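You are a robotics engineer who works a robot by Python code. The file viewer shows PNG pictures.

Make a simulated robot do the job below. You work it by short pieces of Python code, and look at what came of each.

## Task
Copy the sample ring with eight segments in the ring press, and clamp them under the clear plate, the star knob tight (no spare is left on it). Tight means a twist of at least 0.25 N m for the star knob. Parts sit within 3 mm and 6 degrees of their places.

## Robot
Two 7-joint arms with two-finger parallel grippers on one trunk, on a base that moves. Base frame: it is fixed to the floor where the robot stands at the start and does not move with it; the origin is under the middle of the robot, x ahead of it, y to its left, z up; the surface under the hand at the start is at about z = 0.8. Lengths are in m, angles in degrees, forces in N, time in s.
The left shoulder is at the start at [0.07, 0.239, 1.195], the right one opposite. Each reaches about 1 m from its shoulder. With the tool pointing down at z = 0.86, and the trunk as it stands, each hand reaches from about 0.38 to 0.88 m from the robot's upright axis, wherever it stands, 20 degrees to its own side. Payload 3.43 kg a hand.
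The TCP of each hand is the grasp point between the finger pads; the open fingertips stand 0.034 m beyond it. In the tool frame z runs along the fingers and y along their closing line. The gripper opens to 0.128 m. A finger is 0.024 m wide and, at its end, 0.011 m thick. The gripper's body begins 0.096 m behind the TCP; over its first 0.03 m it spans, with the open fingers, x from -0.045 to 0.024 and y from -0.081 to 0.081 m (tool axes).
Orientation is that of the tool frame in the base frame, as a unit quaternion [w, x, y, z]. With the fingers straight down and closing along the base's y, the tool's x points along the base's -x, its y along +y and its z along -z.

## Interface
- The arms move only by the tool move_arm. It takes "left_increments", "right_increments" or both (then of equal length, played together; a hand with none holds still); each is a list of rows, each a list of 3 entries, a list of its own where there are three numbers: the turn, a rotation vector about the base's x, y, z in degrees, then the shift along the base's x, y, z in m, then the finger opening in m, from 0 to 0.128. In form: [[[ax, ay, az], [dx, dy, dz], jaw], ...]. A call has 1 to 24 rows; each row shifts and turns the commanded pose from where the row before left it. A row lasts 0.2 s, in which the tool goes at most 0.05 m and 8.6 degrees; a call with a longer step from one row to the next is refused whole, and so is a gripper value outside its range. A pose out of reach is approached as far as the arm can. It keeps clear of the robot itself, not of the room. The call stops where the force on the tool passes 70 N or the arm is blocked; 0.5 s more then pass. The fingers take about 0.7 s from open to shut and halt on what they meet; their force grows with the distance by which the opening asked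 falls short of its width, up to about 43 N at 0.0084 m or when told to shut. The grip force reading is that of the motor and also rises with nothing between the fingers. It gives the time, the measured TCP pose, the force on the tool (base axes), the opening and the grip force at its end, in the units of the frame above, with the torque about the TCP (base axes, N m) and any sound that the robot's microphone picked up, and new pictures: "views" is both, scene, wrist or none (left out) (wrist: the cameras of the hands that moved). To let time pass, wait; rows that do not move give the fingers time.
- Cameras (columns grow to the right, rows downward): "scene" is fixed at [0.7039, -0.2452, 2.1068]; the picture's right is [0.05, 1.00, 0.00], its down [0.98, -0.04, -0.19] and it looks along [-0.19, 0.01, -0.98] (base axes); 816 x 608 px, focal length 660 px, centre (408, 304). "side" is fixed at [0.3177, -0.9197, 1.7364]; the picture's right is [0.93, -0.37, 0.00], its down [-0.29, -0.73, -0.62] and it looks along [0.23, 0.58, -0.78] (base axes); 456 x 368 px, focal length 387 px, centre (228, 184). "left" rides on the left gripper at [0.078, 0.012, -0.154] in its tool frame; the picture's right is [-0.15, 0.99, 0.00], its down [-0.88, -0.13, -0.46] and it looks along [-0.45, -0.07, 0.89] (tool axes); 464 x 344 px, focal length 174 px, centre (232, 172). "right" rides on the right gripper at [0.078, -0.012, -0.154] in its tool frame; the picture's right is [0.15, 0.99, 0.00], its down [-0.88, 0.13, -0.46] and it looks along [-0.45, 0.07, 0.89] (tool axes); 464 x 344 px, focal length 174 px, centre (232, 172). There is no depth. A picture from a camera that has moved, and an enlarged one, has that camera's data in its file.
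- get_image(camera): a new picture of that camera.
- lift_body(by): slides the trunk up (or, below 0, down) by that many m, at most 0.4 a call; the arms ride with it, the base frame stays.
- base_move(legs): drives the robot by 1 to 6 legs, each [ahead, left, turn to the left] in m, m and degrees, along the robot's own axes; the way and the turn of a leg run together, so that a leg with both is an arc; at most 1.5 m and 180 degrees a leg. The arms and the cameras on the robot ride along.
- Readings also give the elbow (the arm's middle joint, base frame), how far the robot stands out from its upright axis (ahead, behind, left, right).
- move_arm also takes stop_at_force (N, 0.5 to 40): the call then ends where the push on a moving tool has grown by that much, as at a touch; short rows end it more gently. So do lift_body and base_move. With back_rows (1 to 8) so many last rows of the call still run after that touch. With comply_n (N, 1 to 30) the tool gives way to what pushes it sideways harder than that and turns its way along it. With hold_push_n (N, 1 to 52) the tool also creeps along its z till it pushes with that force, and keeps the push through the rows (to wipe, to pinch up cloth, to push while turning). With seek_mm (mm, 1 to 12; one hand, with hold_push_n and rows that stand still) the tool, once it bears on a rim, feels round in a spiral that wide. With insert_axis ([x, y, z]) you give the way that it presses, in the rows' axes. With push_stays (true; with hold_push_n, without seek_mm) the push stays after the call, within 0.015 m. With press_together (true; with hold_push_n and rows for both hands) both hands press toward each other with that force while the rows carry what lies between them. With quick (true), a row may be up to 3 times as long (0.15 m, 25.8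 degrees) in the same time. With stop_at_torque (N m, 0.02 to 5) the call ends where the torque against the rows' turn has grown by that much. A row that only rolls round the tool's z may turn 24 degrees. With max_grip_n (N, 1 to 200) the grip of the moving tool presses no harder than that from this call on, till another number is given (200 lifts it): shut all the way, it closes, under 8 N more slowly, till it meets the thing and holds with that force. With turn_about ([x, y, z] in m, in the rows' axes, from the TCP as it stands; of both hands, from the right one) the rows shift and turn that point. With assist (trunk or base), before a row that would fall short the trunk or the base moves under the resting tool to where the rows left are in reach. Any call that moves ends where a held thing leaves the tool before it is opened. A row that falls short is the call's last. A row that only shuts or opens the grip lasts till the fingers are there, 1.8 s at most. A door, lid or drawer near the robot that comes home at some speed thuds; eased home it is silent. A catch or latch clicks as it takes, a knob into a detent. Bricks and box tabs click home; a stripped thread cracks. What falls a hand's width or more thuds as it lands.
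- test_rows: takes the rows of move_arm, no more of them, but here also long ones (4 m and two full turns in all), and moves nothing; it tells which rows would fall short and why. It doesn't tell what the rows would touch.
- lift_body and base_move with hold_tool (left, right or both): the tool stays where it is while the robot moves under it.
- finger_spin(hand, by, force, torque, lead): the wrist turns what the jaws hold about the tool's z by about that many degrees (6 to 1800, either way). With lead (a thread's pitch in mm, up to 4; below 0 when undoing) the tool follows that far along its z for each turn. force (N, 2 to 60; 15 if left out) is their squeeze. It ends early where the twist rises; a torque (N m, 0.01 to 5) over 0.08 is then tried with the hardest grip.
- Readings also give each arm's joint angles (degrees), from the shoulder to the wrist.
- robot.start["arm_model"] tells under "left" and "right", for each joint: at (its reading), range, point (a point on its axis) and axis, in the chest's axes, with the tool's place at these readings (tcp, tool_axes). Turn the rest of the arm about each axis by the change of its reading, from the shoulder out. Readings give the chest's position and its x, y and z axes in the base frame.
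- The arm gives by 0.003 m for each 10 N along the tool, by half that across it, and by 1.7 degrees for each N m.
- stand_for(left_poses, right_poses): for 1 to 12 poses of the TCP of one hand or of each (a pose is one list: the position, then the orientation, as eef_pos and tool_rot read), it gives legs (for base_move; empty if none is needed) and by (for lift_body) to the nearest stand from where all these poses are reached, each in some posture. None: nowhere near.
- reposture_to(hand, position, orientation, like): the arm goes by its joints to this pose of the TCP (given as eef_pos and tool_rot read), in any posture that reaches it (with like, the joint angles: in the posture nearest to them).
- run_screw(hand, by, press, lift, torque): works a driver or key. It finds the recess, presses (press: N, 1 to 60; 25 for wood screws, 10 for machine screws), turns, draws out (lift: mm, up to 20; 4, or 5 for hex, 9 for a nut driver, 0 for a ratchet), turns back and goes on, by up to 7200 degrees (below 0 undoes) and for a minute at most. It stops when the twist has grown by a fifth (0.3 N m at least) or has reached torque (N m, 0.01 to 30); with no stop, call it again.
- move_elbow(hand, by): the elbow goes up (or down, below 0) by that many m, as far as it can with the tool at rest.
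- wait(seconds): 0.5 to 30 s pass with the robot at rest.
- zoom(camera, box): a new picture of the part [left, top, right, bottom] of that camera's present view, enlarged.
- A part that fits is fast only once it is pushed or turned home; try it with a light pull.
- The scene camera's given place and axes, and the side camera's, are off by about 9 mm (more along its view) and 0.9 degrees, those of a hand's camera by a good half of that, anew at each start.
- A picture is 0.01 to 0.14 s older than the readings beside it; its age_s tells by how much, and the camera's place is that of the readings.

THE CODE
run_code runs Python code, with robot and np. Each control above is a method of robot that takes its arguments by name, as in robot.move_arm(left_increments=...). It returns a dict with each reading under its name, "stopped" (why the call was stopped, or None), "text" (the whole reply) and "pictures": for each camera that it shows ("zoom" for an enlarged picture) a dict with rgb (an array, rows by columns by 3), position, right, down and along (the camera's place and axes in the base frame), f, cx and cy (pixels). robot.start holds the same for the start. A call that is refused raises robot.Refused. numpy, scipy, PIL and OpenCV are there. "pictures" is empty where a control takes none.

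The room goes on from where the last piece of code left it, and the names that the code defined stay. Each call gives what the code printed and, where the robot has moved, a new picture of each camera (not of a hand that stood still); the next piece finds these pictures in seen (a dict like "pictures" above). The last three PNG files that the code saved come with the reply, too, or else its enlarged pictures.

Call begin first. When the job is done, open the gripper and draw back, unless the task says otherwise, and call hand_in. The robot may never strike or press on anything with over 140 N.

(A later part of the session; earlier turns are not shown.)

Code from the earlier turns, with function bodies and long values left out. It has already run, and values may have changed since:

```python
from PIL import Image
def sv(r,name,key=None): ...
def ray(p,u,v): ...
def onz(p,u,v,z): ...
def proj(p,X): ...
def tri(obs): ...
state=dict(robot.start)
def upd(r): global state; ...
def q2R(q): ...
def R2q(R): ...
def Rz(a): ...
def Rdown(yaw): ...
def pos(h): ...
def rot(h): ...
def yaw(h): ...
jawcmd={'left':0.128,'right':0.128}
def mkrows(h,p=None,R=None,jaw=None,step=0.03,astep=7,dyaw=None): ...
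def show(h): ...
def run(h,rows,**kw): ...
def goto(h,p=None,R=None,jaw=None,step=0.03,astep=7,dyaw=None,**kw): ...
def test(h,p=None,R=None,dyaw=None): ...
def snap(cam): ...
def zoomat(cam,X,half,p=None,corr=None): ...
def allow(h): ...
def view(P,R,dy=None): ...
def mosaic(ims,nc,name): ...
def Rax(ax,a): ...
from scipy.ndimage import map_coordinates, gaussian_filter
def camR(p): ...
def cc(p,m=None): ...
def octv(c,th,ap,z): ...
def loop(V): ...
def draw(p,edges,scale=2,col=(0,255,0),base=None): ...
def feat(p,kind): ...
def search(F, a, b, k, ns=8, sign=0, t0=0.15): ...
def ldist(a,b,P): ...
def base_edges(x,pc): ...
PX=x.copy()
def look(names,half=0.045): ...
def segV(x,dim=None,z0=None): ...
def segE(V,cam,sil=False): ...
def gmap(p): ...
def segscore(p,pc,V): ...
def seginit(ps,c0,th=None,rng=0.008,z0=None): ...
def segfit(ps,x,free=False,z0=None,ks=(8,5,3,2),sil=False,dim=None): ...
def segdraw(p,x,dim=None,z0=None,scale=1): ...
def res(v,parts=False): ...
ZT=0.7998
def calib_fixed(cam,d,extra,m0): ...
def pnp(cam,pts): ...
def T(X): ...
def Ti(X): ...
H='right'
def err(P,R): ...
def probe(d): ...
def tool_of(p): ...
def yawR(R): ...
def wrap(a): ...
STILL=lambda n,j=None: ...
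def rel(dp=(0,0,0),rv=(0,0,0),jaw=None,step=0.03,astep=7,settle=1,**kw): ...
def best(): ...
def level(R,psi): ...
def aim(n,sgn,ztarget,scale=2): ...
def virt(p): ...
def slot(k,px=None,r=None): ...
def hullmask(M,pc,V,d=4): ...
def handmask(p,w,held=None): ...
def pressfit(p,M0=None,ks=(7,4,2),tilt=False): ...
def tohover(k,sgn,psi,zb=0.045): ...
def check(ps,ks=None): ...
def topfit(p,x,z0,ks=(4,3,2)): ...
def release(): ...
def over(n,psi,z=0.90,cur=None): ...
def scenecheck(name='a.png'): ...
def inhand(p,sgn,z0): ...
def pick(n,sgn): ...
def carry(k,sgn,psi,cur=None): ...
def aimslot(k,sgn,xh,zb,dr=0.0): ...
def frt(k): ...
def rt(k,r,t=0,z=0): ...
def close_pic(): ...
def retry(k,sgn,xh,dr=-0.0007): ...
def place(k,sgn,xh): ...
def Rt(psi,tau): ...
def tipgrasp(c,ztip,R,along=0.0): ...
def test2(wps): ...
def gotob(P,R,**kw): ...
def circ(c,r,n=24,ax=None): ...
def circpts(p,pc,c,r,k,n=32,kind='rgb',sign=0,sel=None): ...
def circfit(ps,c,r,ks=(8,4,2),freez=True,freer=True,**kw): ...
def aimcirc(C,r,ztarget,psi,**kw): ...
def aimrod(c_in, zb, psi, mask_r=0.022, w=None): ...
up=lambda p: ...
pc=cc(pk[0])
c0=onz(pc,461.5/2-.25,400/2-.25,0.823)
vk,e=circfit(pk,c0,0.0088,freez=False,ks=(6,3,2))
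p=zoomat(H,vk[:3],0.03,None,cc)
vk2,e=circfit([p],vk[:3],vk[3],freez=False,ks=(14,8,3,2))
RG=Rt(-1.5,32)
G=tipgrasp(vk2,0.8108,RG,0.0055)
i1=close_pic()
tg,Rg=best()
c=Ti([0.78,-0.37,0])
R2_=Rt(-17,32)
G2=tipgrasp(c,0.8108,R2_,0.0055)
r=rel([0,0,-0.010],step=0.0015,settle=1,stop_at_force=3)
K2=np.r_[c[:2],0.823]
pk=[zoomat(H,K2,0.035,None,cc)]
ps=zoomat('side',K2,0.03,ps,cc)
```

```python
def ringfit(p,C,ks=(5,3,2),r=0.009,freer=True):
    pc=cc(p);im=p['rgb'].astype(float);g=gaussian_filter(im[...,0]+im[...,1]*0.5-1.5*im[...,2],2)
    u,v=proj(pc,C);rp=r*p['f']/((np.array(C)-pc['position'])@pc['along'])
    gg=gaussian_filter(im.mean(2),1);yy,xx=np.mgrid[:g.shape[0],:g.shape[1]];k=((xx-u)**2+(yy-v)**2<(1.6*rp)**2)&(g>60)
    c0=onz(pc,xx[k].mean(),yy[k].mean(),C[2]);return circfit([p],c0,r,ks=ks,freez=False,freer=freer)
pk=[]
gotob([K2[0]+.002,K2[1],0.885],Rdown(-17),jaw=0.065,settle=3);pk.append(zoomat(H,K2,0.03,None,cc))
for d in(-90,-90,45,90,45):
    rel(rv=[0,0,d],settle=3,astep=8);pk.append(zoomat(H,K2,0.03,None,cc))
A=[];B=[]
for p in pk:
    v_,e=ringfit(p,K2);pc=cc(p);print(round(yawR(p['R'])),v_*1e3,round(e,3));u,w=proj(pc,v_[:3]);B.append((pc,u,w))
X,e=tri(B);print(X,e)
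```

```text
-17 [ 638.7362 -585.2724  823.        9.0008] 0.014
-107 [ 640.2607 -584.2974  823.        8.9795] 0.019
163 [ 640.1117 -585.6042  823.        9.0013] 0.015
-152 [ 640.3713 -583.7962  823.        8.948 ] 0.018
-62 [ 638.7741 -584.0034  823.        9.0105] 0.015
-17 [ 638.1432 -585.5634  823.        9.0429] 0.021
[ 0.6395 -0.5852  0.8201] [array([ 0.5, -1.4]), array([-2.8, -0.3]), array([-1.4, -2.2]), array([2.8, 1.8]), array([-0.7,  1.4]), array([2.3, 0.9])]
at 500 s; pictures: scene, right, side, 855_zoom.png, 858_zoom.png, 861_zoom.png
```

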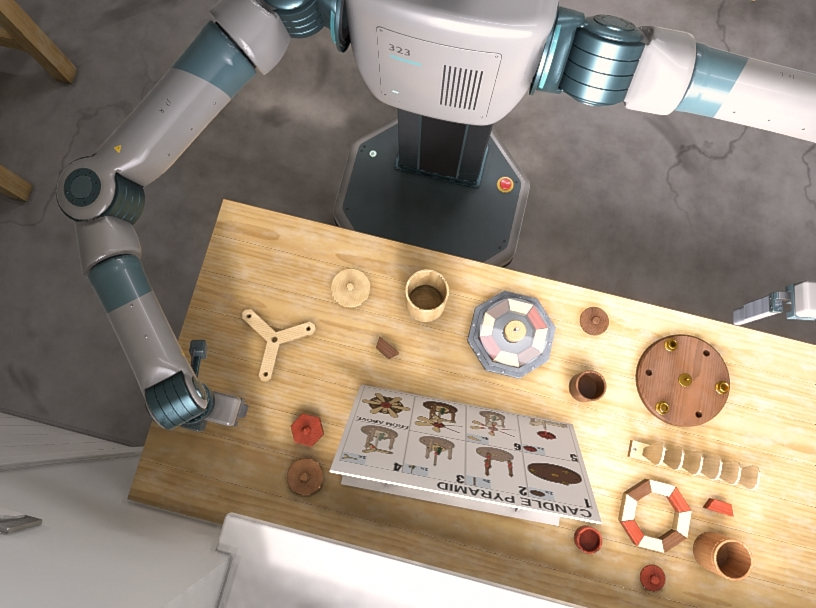

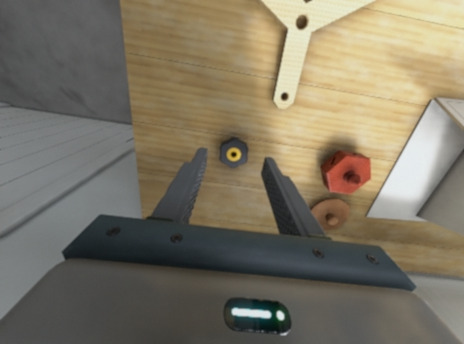

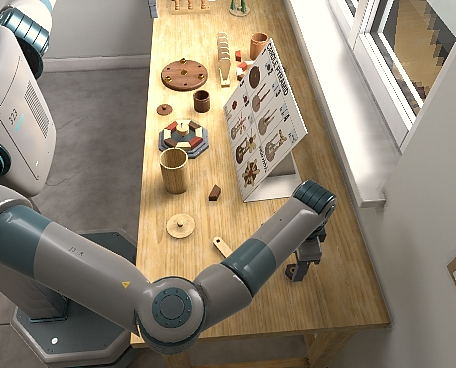

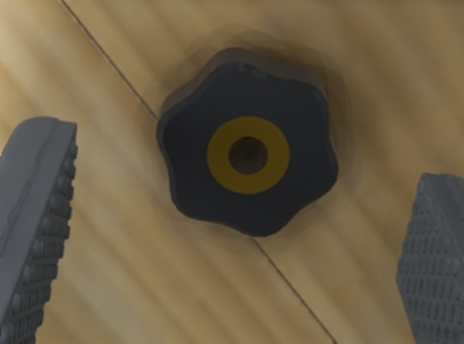

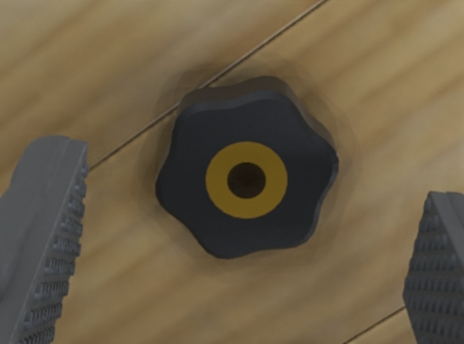

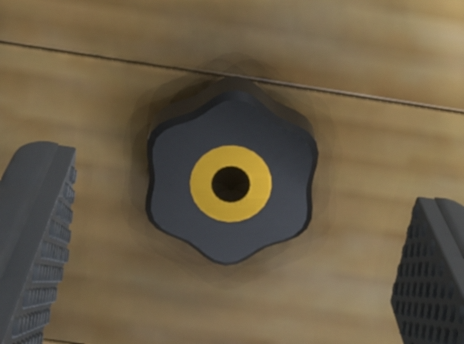

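```python
K2=np.array([0.6395,-0.585,0.823])
def aimknob(zt,psi):
    p=zoomat(H,K2,0.03,None,cc);v_,e=ringfit(p,K2);t,R=tool_of(p);f=-R[:,0]
    dp=np.r_[v_[:2]+0.0009*f[:2]-t[:2],zt-(0.7*t[2]+0.3*pos(H)[2])];rv=level(R,psi);print(v_*1e3,'dp',dp*1e3,rv.round(2));return dp,rv
dp,rv=aimknob(0.865,-17);rel(dp,rv,jaw=0.056,step=0.01,settle=2)
dp,rv=aimknob(0.8408,-17);z1=best()[0][2]+dp[2];r=rel(dp,rv*.5,step=0.006,settle=2,stop_at_force=4);assert not r['stopped']
z2=best()[0][2];dp,rv=aimknob(0.8408,-17);rel(dp*[.9,.9,0],settle=2);dp,rv=aimknob(0.8408,-17)
rel(jaw=0.0,settle=3,max_grip_n=30);show(H);z3=best()[0][2]
rel([0,0,0.05],step=0.01,settle=3);show(H);z4=best()[0][2]-0.05;zg=np.mean([z1,z2,z3,z4]);print(z1,z2,z3,z4)
ph=zoomat(H,pos(H)+[0,0,-0.02],0.03,None,cc);pvv=virt(ph)
xk,e=ringfit(pvv,[0,0,0.823-zg]);print('in hand',xk*1e3,e)
Image.fromarray(draw(cc(pvv),loop(circ(xk[:3],xk[3])))).save('a.png')
```

```text
[ 638.1502 -585.5581  823.        9.0471] dp [  0.6785  -1.7354 -19.7976] [0.28 0.11 0.21]
[ 637.7841 -584.7394  823.        9.0028] dp [ -0.6271   0.7826 -23.658 ] [-0.21 -0.16 -0.15]
[ 637.4728 -584.1039  823.        8.9638] dp [0.2269 0.5235 0.2491] [-0.07 -0.08 -0.28]
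[ 637.5124 -583.8691  823.        8.9798] dp [-0.0582  0.2078  0.213 ] [-0.09 -0.07 -0.28]
right p [ 0.6393 -0.5855  0.8412] yaw -17.0 z [-0.004 -0.001 -1.   ] F [-1.1, 0.3, 0.2] M [0.04, -0.02, -0.03] w 0.0388 gf 28.8 q [75.8, 33.7, -83.7, 74.5, -100.9, 85.4, -139.3] stop None
right p [ 0.6388 -0.5838  0.8898] yaw -17.0 z [-0.004 -0.001 -1.   ] F [-0.3, 0.2, -0.4] M [0.01, -0.04, 0.02] w 0.0388 gf 28.7 q [79.5, 34.6, -82.5, 76.8, -98.8, 89.5, -138.2] stop None
0.8408 0.8405509139223486 0.8398721866359562 0.8404905129734959
in hand [ -1.1731  -0.087  -17.4284   8.9962] 0.018946839887980932
at 507 s; pictures: scene, right, side, a.png
```

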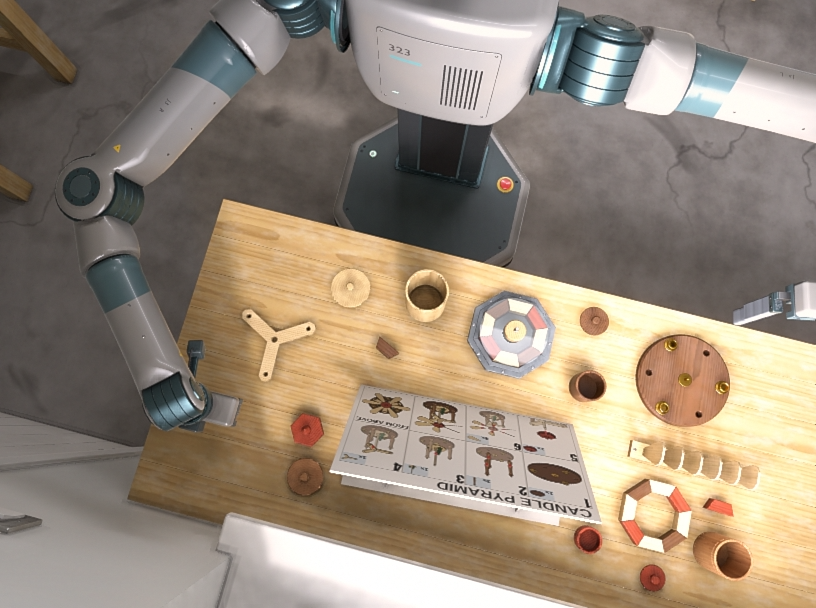

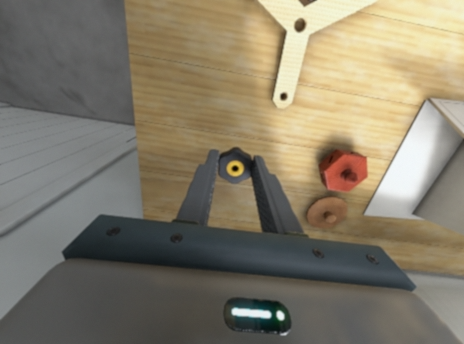

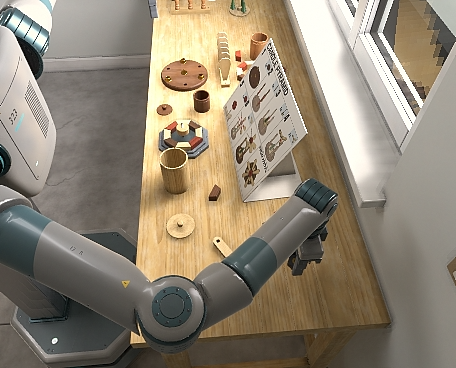

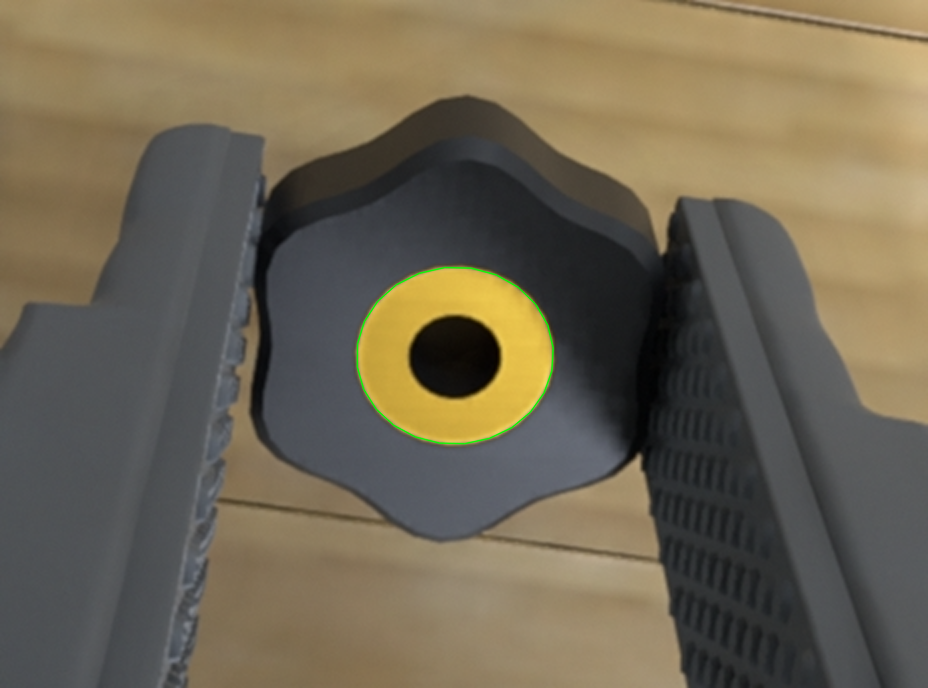

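```python
t,R=best();rel([-0.02,0.005,1.02-t[2]],settle=0,step=0.025)
gotob(np.r_[Ti([0.57,-0.26,0])[:2],1.02],Rdown(-10),step=0.03,settle=0)
gotob([PX[0],PX[1],1.02],Rdown(40),step=0.03,settle=2);show(H)
gotob([PX[0],PX[1],0.945],Rdown(40),step=0.015,settle=3);show(H);print(allow(H))
cin=np.array([xk[0],xk[1],ZT-zg])
dp,rv,im=aimrod(cin,0.005,40);rel(dp,rv*.5,step=0.006,settle=2)
dp,rv,im=aimrod(cin,0.003,40);rel(dp*[.9,.9,1],rv*.5,settle=2)
dp,rv,im=aimrod(cin,0.003,40);rel(dp*[.7,.7,0],settle=2)
dp,rv,im=aimrod(cin,0.003,40)
mosaic([im,close_pic()],2,'a.png')
```

```text
right p [ 0.5281 -0.0271  1.0204] yaw 40.1 z [ 0.001  0.009 -1.   ] F [0.3, 0.8, 0.4] M [-0.01, -0.03, 0.02] w 0.0388 gf 28.6 q [91.1, -15.7, -82.0, 85.4, -89.7, 97.3, -135.9] stop None
right p [ 0.5259 -0.0279  0.946 ] yaw 39.7 z [-0.002 -0.005 -1.   ] F [-0.8, -0.3, -0.8] M [0.0, 0.0, -0.04] w 0.0388 gf 29.0 q [85.6, -15.7, -88.1, 85.7, -94.5, 92.9, -135.4] stop None
["right joints allow a turn about the tool's z of: [310.0, -30.0]"]
press [-0.4678 -0.0752] -17.18 dz -0.44 n 99 e 0.51 dp [  0.0307  -0.6982 -23.1954] [ 0.28 -0.14  0.34]
press [-0.311  -0.2459] -17.16 dz -0.08 n 99 e 0.48 dp [ 0.7644 -0.7286 -1.9327] [ 0.2   0.09 -0.15]
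press [-0.564   0.5173] -17.16 dz -1.48 n 98 e 0.56 dp [-0.7552  0.3661  0.1044] [-0.08  0.07  0.18]
press [-0.8909  0.0941] -17.18 dz 0.26 n 102 e 0.55 dp [0.1938 0.6495 0.1732] [-0.01  0.11  0.2 ]
at 519 s; pictures: scene, right, side, a.png
```

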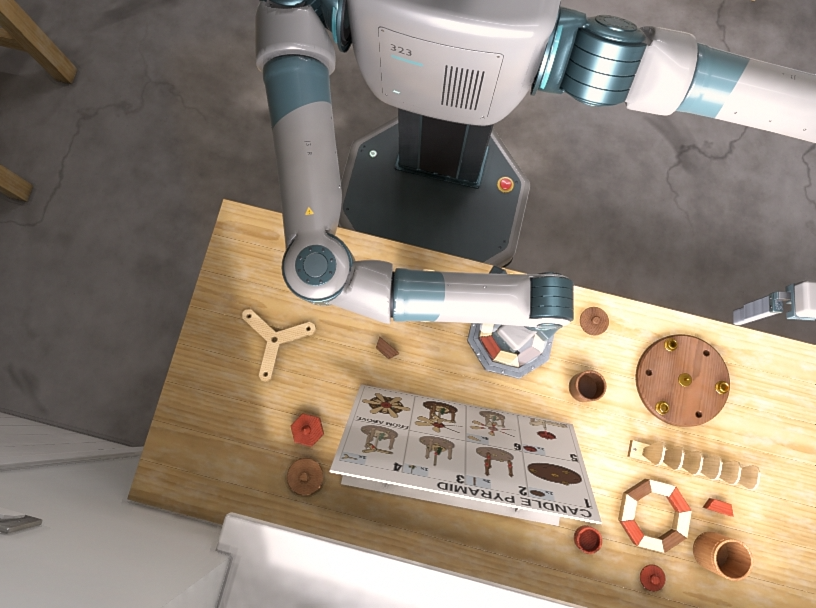

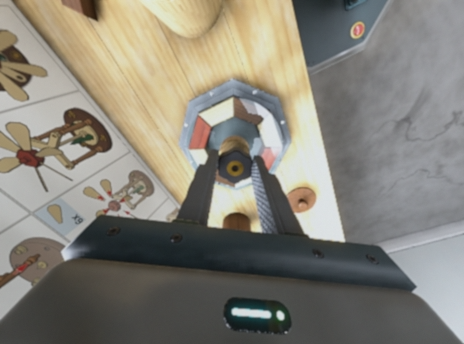

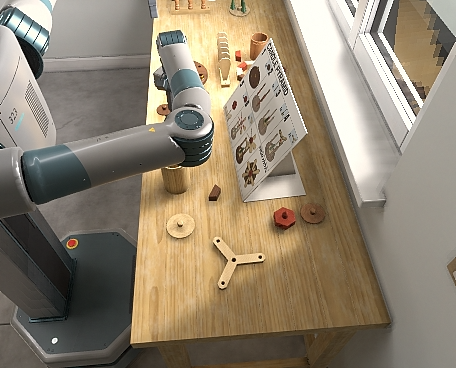

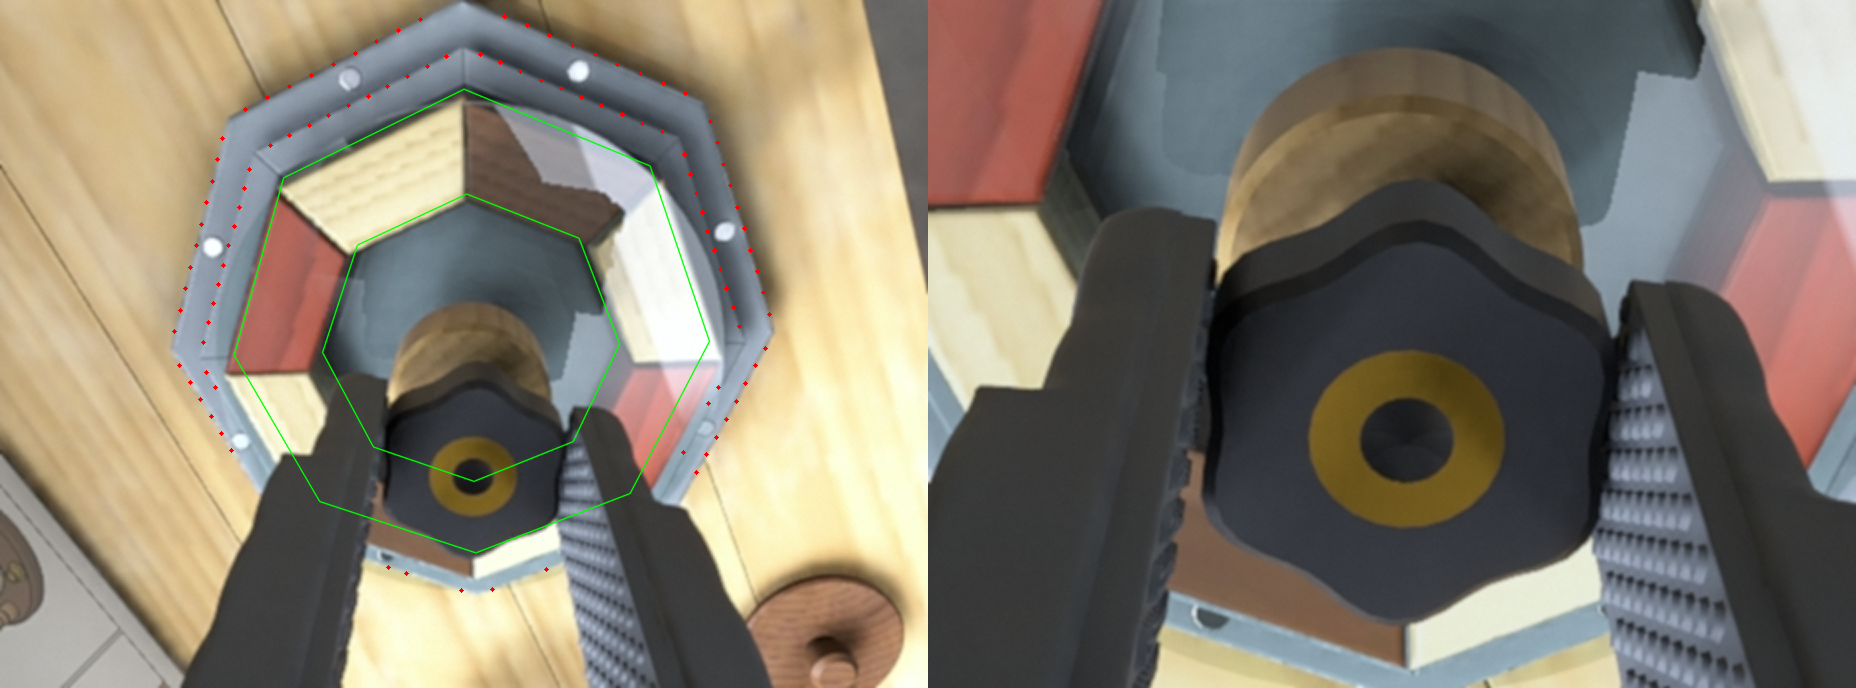

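```python
rel(dp*[.6,.6,0],settle=2);dp,rv,im=aimrod(cin,0.003,40)
r=rel([dp[0]*.5,dp[1]*.5,dp[2]-0.003-0.012],step=0.001,settle=2,stop_at_force=4);show(H)
dp,rv,im=aimrod(cin,0.0,40);upd(robot.wait(seconds=0.6));show(H)
mosaic([im,close_pic()],2,'a.png')
```

```text
press [-1.2195  0.2704] -17.15 dz -0.94 n 100 e 0.52 dp [-0.0685 -0.1565  0.472 ] [0.04 0.05 0.08]
  STOPPED stopped in row 4 (right hand): the force on the tool changed by as much as was asked; the commanded pose now lies on the row's line, as far along as the tool got
right p [ 0.5256 -0.0273  0.92  ] yaw 39.8 z [ 0.  0. -1.] F [-0.3, -0.6, 0.8] M [-0.02, 0.01, 0.02] w 0.0388 gf 28.6 q [83.7, -15.3, -90.2, 85.8, -96.4, 90.9, -135.5] stop stopped in row 4 (right hand): the force on the tool changed by as much as was asked; the commanded pose now lies on the row's line, as far along as the tool got
press [0.2816 0.9485] -17.18 dz -0.99 n 105 e 0.51 dp [ 0.3574  0.5279 -1.7047] [-0.08 -0.04  0.2 ]
right p [ 0.5258 -0.027   0.9203] yaw 39.8 z [ 0.003 -0.001 -1.   ] F [-1.2, -0.7, 0.7] M [-0.06, 0.06, 0.01] w 0.0388 gf 28.9 q [83.7, -15.4, -90.3, 85.7, -96.4, 90.9, -135.5] stop None
at 521 s; pictures: scene, side, a.png
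```

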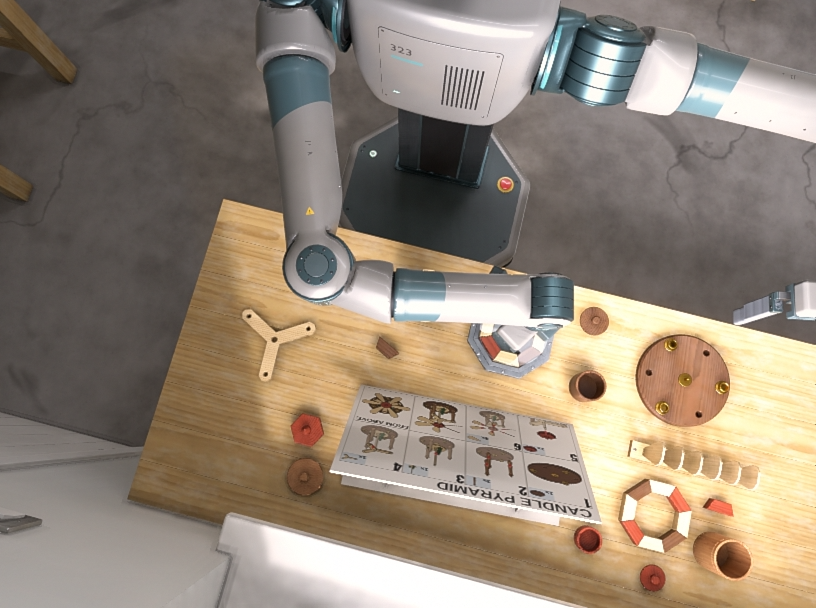

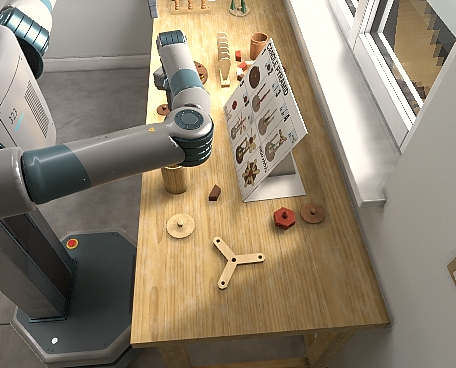

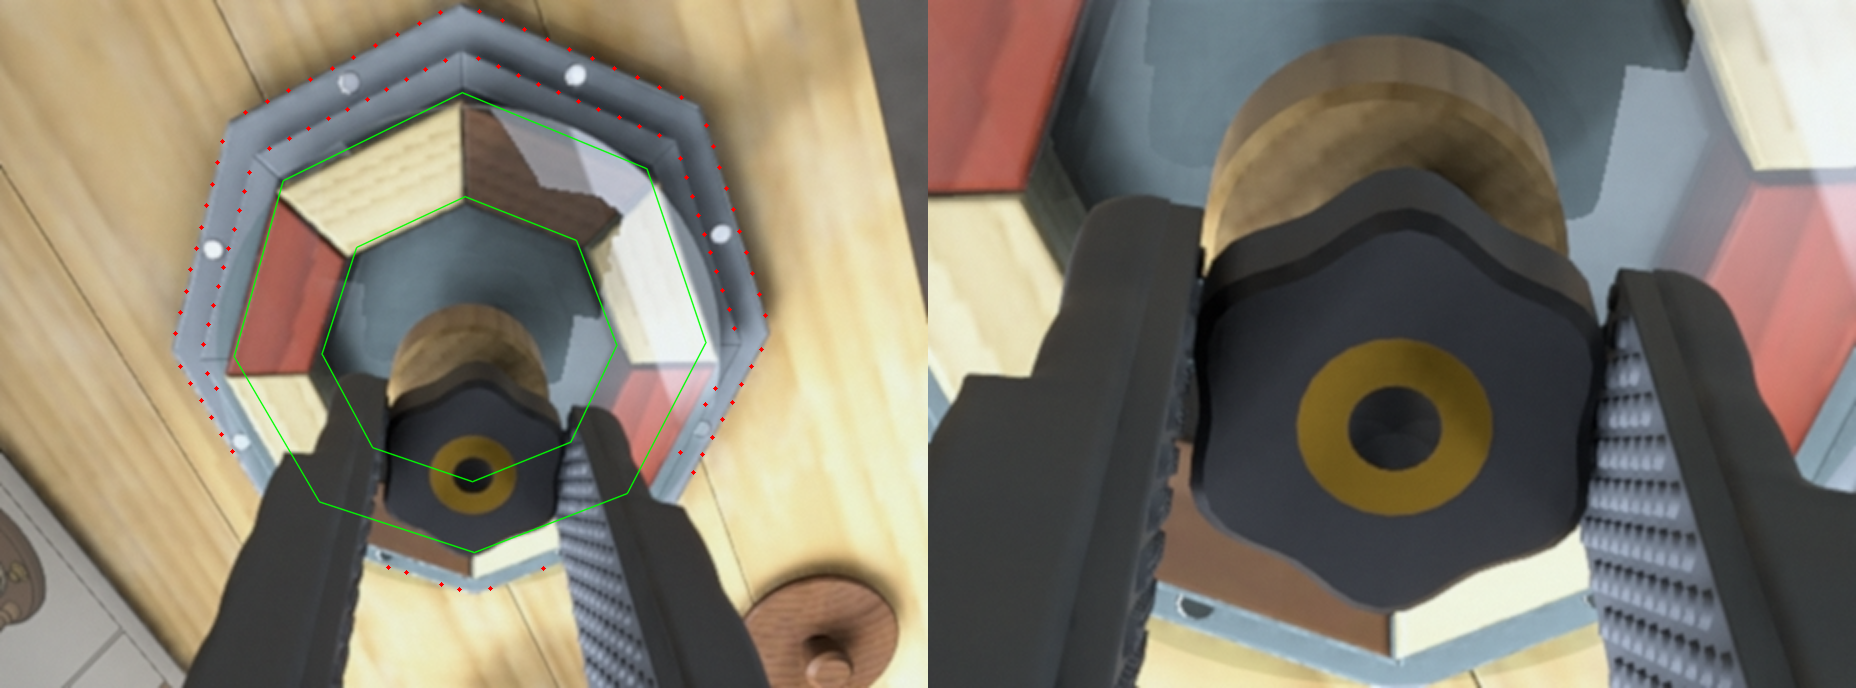

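```python
t0=best()[0]
r=run(H,STILL(6),hold_push_n=8,seek_mm=2.5);print(r['text'][:600]);show(H)
print(best()[0]-t0)
dp,rv,im=aimrod(cin,0.0,40)
ph=zoomat(H,pos(H)+[0,0,-0.02],0.03,None,cc);print(ringfit(virt(ph),[0,0,0.823-zg])[0]*1e3)
mosaic([im,close_pic()],2,'a.png')
```

```text
STOPPED stopped in row 6 (right hand): it sank and bears again, or is held from two sides; the commanded pose is now the measured one
time: 528.1
left_eef_pos: [0.5603, 0.36, 1.0983]
left_tool_rot: [0.001, 0.059, 0.998, 0.002]
left_ft_force: [0.1, -0.6, 0.2]
left_mean force: [-0.02, -0.06, -0.01]
left_moment: [0.03, -0.02, -0.02]
left_grip_width: 0.128
left_grip_force: 0.1
left_joint angles: [130.0, 96.6, -102.7, 110.0, -84.8, 116.8, -154.8]
left_elbow: [0.283, 0.4887, 1.1845]
right_eef_pos: [0.5249, -0.0288, 0.9125]
right_tool_rot: [0.007, -0.335, 0.942, 0.003]
right_ft_force: [-0.2, 3.9, -0.8]
right_mean force: [-0.59, -1.66, 6.47]
right_moment: [0.08, -0.04, -0.02]
right_grip_width: 0.0388
right_grip_force: 29.1
right_joi
right p [ 0.5249 -0.0288  0.9125] yaw 39.2 z [ 0.011  0.01  -1.   ] F [-0.2, 3.9, -0.8] M [0.08, -0.04, -0.02] w 0.0388 gf 29.1 q [83.2, -14.8, -91.0, 86.8, -97.4, 89.6, -134.4] stop stopped in row 6 (right hand): it sank and bears again, or is held from two sides; the commanded pose is now the measured one
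[-0.0024 -0.002  -0.0076]
press [-1.5573 -0.1496] -17.19 dz -0.49 n 104 e 0.53 dp [1.3765 1.1312 6.1285] [-0.62  0.61  0.88]
[ -1.0983  -0.0909 -17.4284   8.8939]
at 528 s; pictures: scene, right, side, a.png
```

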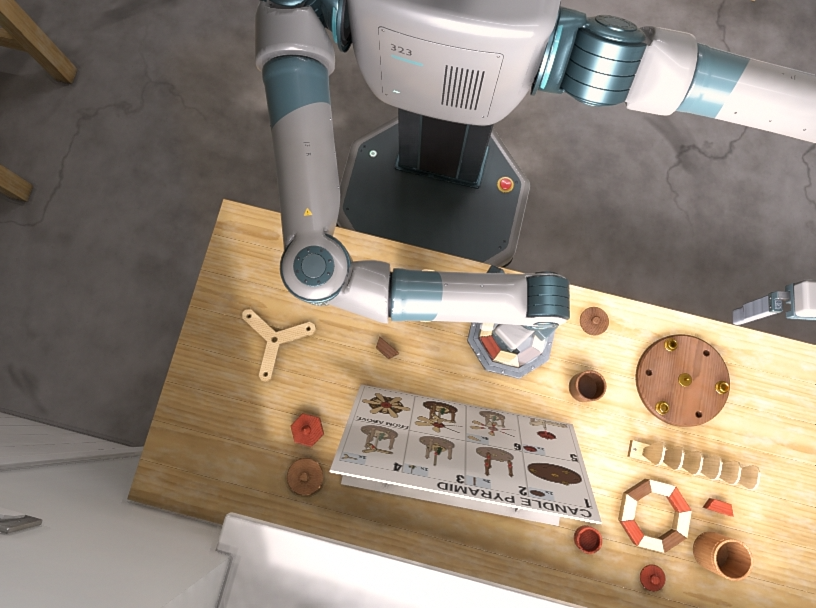

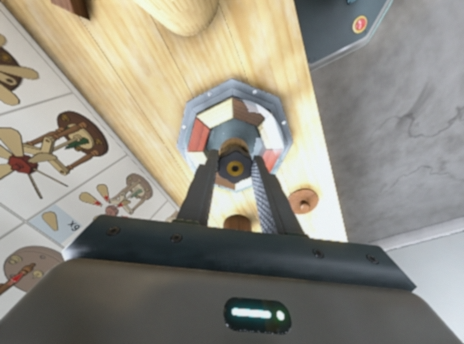

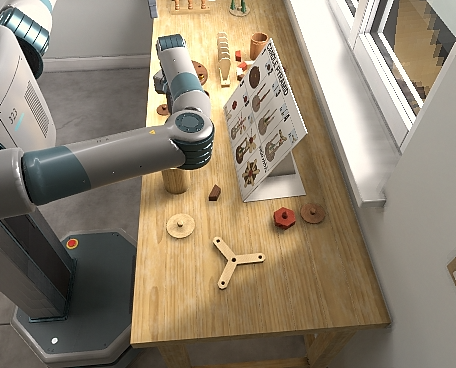

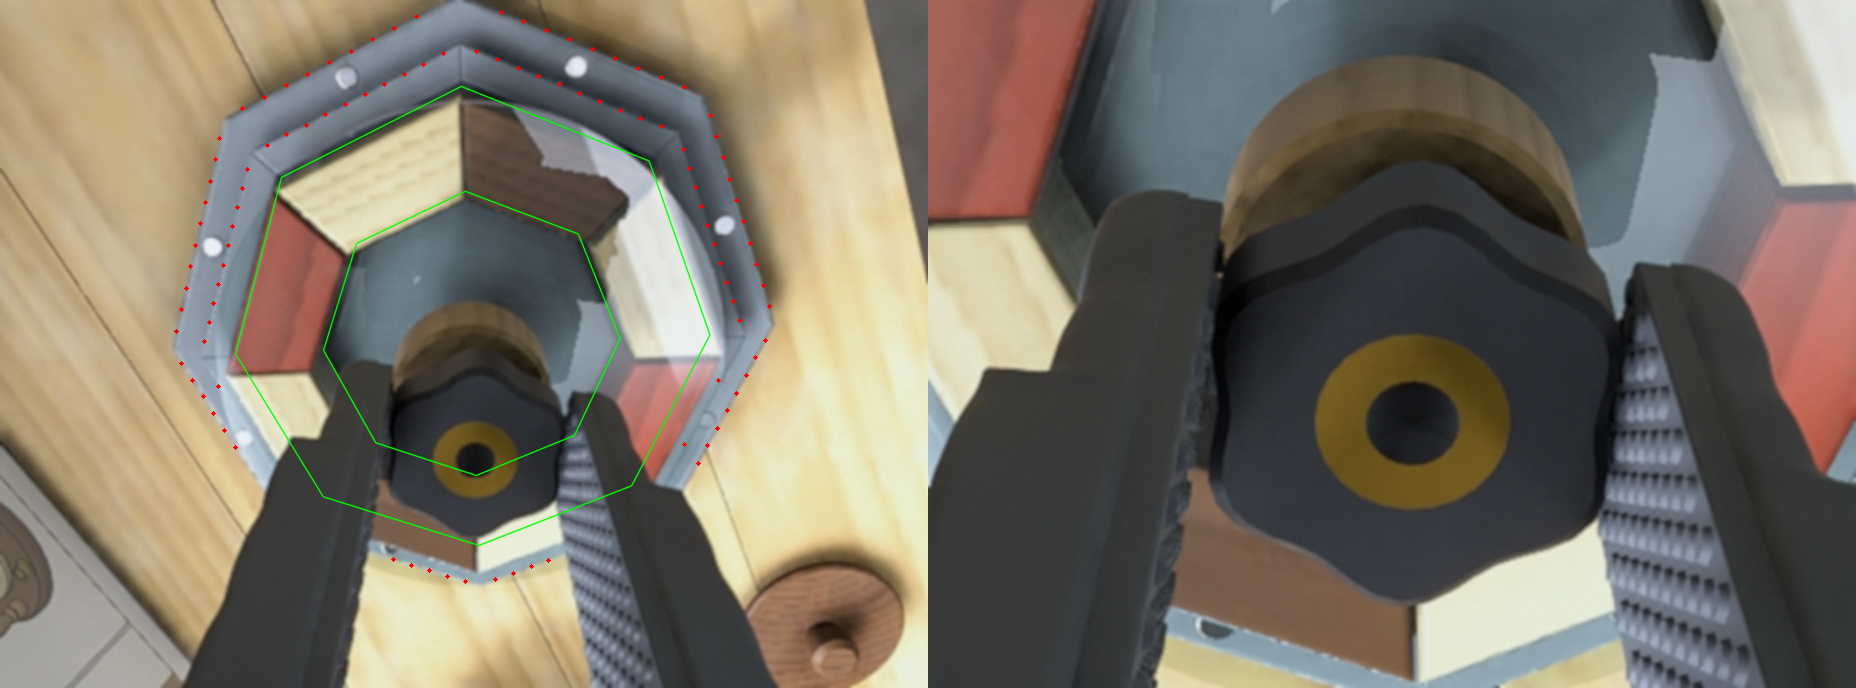

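```python
def meanF(s=1.0):
    r=upd(robot.wait(seconds=s));F=np.array(r.get(H+'_mean force',r[H+'_ft_force']));print('meanF',F,'M',r[H+'_moment'],'p',pos(H),'z',rot(H)[:,2].round(3));return F
print([l for l in r['text'].split('\n') if 'since' in l or 'sank' in l or 'touch' in l])
F=meanF()
t,R=best();rv=level(R,yawR(R));print(rv)
rel(rv=rv,settle=2,turn_about=[0,0,-0.035]);F=meanF()
for i in range(2):
    if np.linalg.norm(F[:2])>0.7: rel(np.r_[F[:2]*0.00015,0],settle=2);F=meanF()
dp,rv,im=aimrod(cin,0.0,40)
```

```text
['the right tool went since the first touch: [-0.0003, -0.0004, 0.0]', 'stopped in row 6 (right hand): it sank and bears again, or is held from two sides; the commanded pose is now the measured one']
meanF [-1.39  1.9  -0.35] M [0.11, -0.09, -0.01] p [ 0.5249 -0.0288  0.9125] z [ 0.011  0.01  -1.   ]
[-0.5628  0.5889  0.0005]
meanF [ 0.73  3.18 -0.44] M [0.1, -0.18, -0.03] p [ 0.5252 -0.0285  0.9125] z [ 0.  0. -1.]
meanF [-1.64  1.39  0.1 ] M [0.03, -0.12, -0.01] p [ 0.5252 -0.0285  0.9125] z [ 0.  0. -1.]
meanF [-1.84  0.75 -0.05] M [0.04, -0.1, -0.02] p [ 0.5252 -0.0284  0.9125] z [-0.001 -0.004 -1.   ]
press [-0.5113 -0.3859] -17.18 dz -0.28 n 103 e 0.50 dp [1.0821 0.8525 6.0862] [ 0.18 -0.06  0.93]
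at 534 s; pictures: scene, side, 934_zoom.png
```

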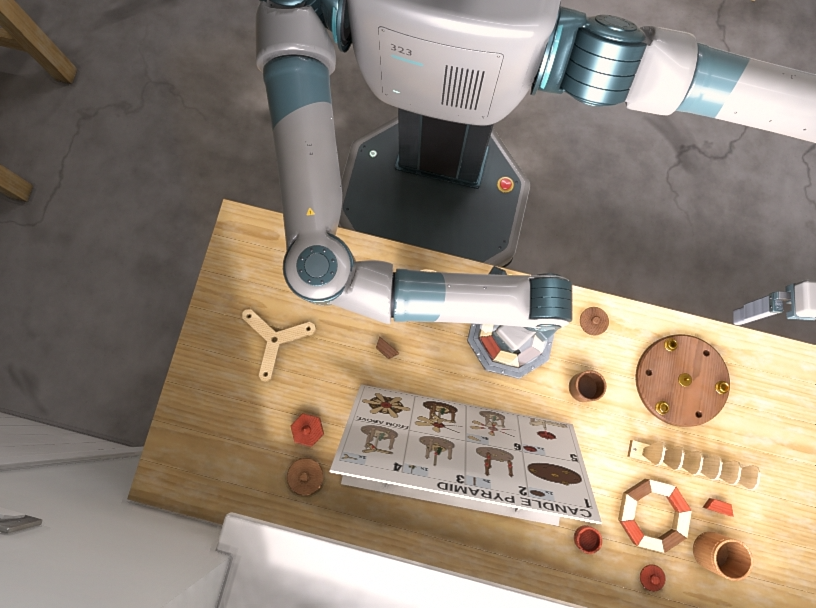

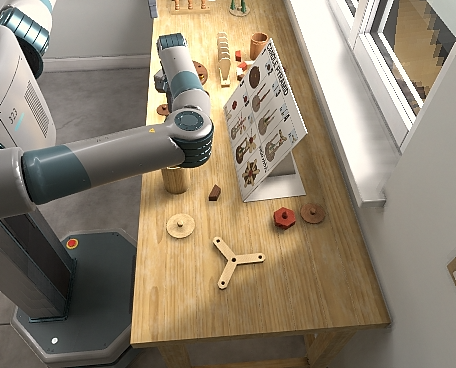

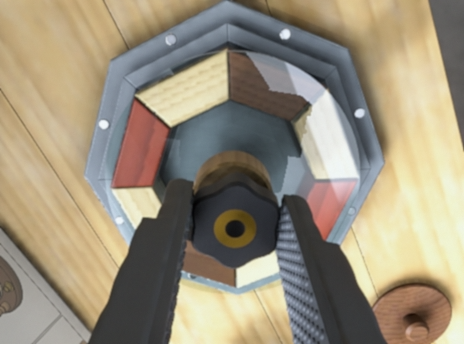

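```python
def turn(deg,per=10,**kw):
    n=int(np.ceil(abs(deg)/per));r=run(H,[[[0,0,deg/n],[0,0,0],jawcmd[H]]]*n+STILL(2),**kw);show(H)
    print([l for l in r['text'].split('\n') if H+'_mean' in l or 'since' in l],best()[0]);return r
r=turn(-90,hold_push_n=5,stop_at_torque=0.2)
F=meanF()
Image.fromarray(close_pic()).save('a.png')
```

```text
right p [ 0.5262 -0.027   0.912 ] yaw -50.6 z [-0.006  0.001 -1.   ] F [-1.9, 0.9, 4.2] M [0.0, 0.02, 0.04] w 0.0388 gf 28.6 q [80.8, -15.4, -88.6, 85.4, -99.1, 93.0, -45.8] stop None
['right_mean force: [-1.7, 0.98, 4.44]'] [ 0.5258 -0.0262  0.9115]
meanF [-1.4   0.85  4.54] M [-0.02, -0.01, 0.01] p [ 0.5262 -0.027   0.912 ] z [-0.004 -0.    -1.   ]
at 538 s; pictures: scene, right, side, a.png
```

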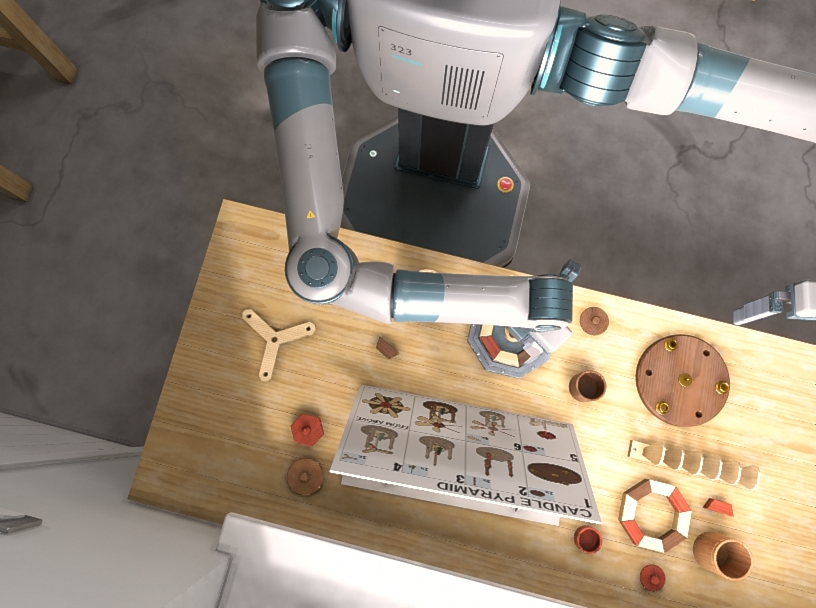

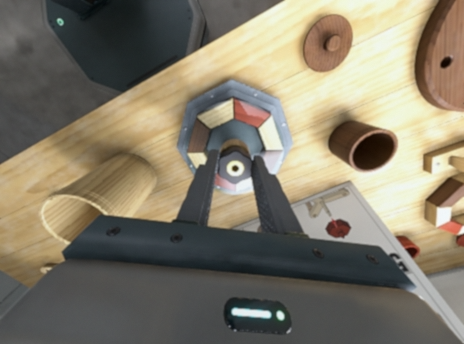

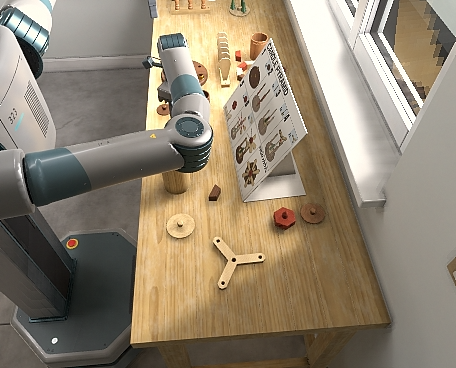

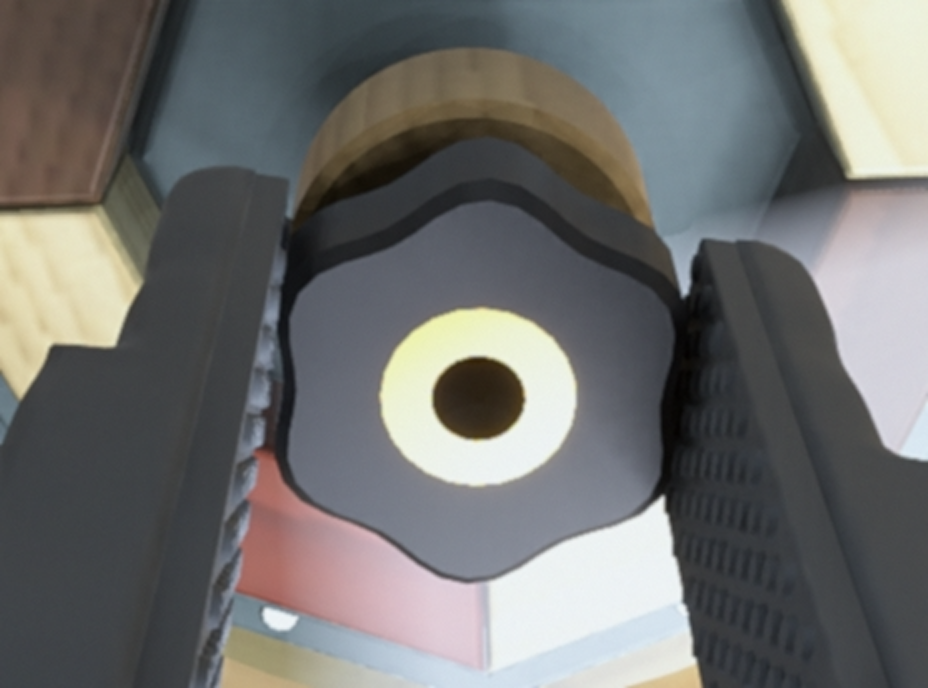

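```python
dp,rv,im=aimrod(cin,0.0,-50.6)
r=turn(-190,hold_push_n=5,stop_at_torque=0.2)
F=meanF();dp,rv,im=aimrod(cin,0.0,yaw(H))
rel([0,0,0.0015],settle=2);F=meanF()
rel([0,0,0.0015],settle=2,stop_at_force=6);F=meanF();dp,rv,im=aimrod(cin,0.0,yaw(H))
Image.fromarray(close_pic()).save('a.png')
```

```text
press [-1.032   1.4304] -17.17 dz -0.60 n 96 e 0.50 dp [ 0.8717 -0.9883  6.5005] [-0.04 -0.23  0.04]
right p [ 0.5261 -0.0292  0.9108] yaw 119.4 z [ 0.009 -0.005 -1.   ] F [2.8, -0.3, 5.4] M [-0.01, -0.05, 0.05] w 0.0385 gf 29.2 q [70.8, -16.4, -78.6, 86.0, -110.9, 104.7, 141.4] stop None
['right_mean force: [3.15, -0.64, 5.38]'] [ 0.5266 -0.028   0.9114]
meanF [ 2.67 -0.62  5.45] M [0.03, -0.01, 0.04] p [ 0.5261 -0.0292  0.9108] z [ 0.009 -0.005 -1.   ]
press [1.0073 0.0487] -17.17 dz 0.51 n 104 e 0.27 dp [0.0812 1.0825 7.1876] [ 0.18  0.56 -0.01]
meanF [ 3.88 -0.79  0.7 ] M [0.03, -0.08, 0.0] p [ 0.5261 -0.0292  0.9108] z [ 0.009 -0.005 -1.   ]
meanF [ 3.92 -1.24 -1.62] M [-0.01, -0.06, 0.01] p [ 0.5261 -0.0291  0.9108] z [ 0.01  -0.003 -1.   ]
press [1.0163 0.0591] -17.17 dz 0.45 n 103 e 0.28 dp [0.0918 1.0848 7.1575] [ 0.2   0.57 -0.05]
at 547 s; pictures: scene, right, side, a.png
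```

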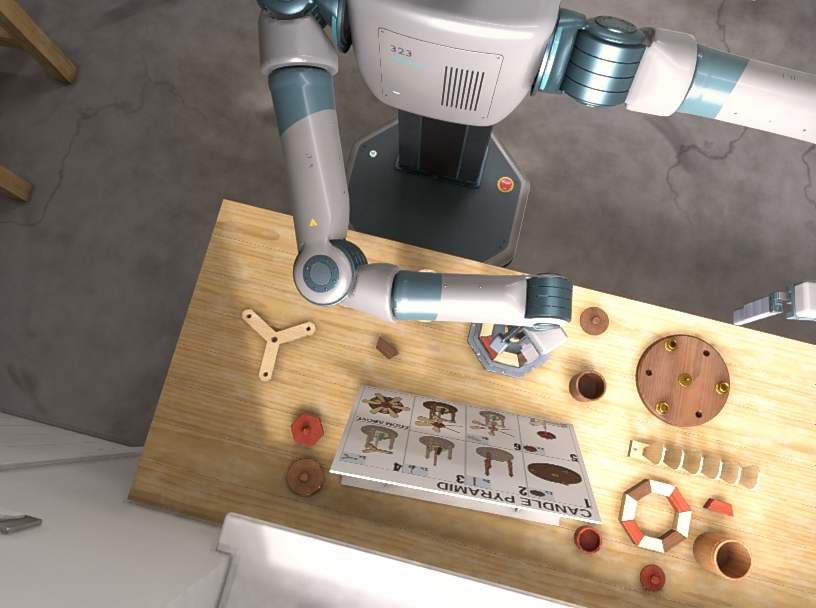

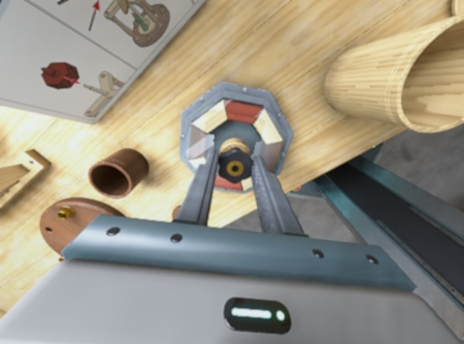

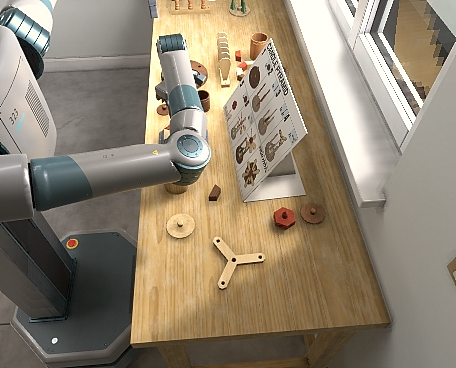

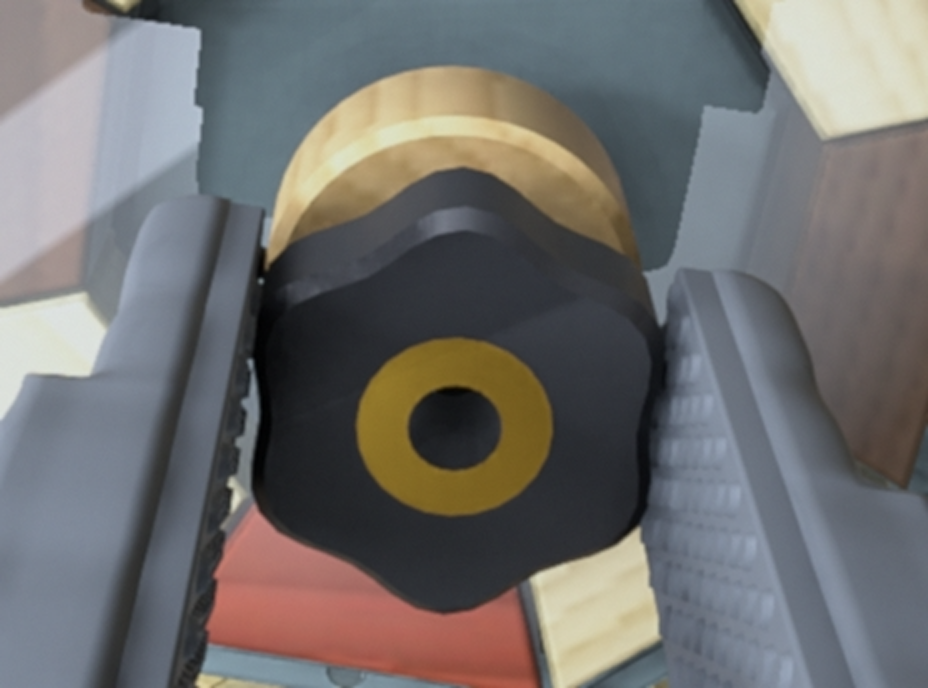

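```python
rel([0,0,0.0013],settle=2);F=meanF()
rel([0,0,-0.0026],settle=2);F=meanF()
rel(jaw=0.052,settle=3);F=meanF(0.5);print(best()[0])
rel(rv=[0,0,180],astep=8,settle=3);show(H)
dp,rv,im=aimrod(np.array([-0.001,0,cin[2]]),0.0,yaw(H));
i1=close_pic()
ph=zoomat(H,pos(H)+[0,0,-0.02],0.03,None,cc);pvv=virt(ph)
xk2,e=circfit([pvv],[-0.001,0,0.823-zg],0.009,ks=(14,8,3,2),freez=False);print(xk2*1e3,e)
mosaic([im,draw(cc(pvv),loop(circ(xk2[:3],xk2[3])))],2,'a.png')
```

```text
meanF [ 2.45 -1.37 -6.95] M [-0.03, -0.07, 0.0] p [ 0.5261 -0.0291  0.9108] z [ 0.006 -0.006 -1.   ]
meanF [ 2.03 -2.35 -0.18] M [-0.03, -0.08, -0.02] p [ 0.5261 -0.0291  0.9108] z [ 0.006 -0.006 -1.   ]
meanF [0.1  0.3  0.13] M [0.03, -0.02, -0.02] p [ 0.5268 -0.028   0.9108] z [ 0.003 -0.006 -1.   ]
[ 0.5262 -0.0274  0.9108]
right p [ 0.5272 -0.0276  0.9109] yaw -60.8 z [-0.005 -0.001 -1.   ] F [-0.3, 0.1, -1.3] M [-0.04, 0.0, -0.01] w 0.0516 gf 0.1 q [84.5, -15.5, -92.2, 85.3, -95.0, 88.8, -35.1] stop None
press [-1.4622 -0.0205] -17.17 dz 0.39 n 100 e 0.39 dp [ 0.1506 -0.9461  7.0945] [ 0.08 -0.45 -0.01]
[ -1.5356  -0.1698 -17.4284   8.9877] 0.02166827954055029
at 557 s; pictures: scene, right, side, a.png
```

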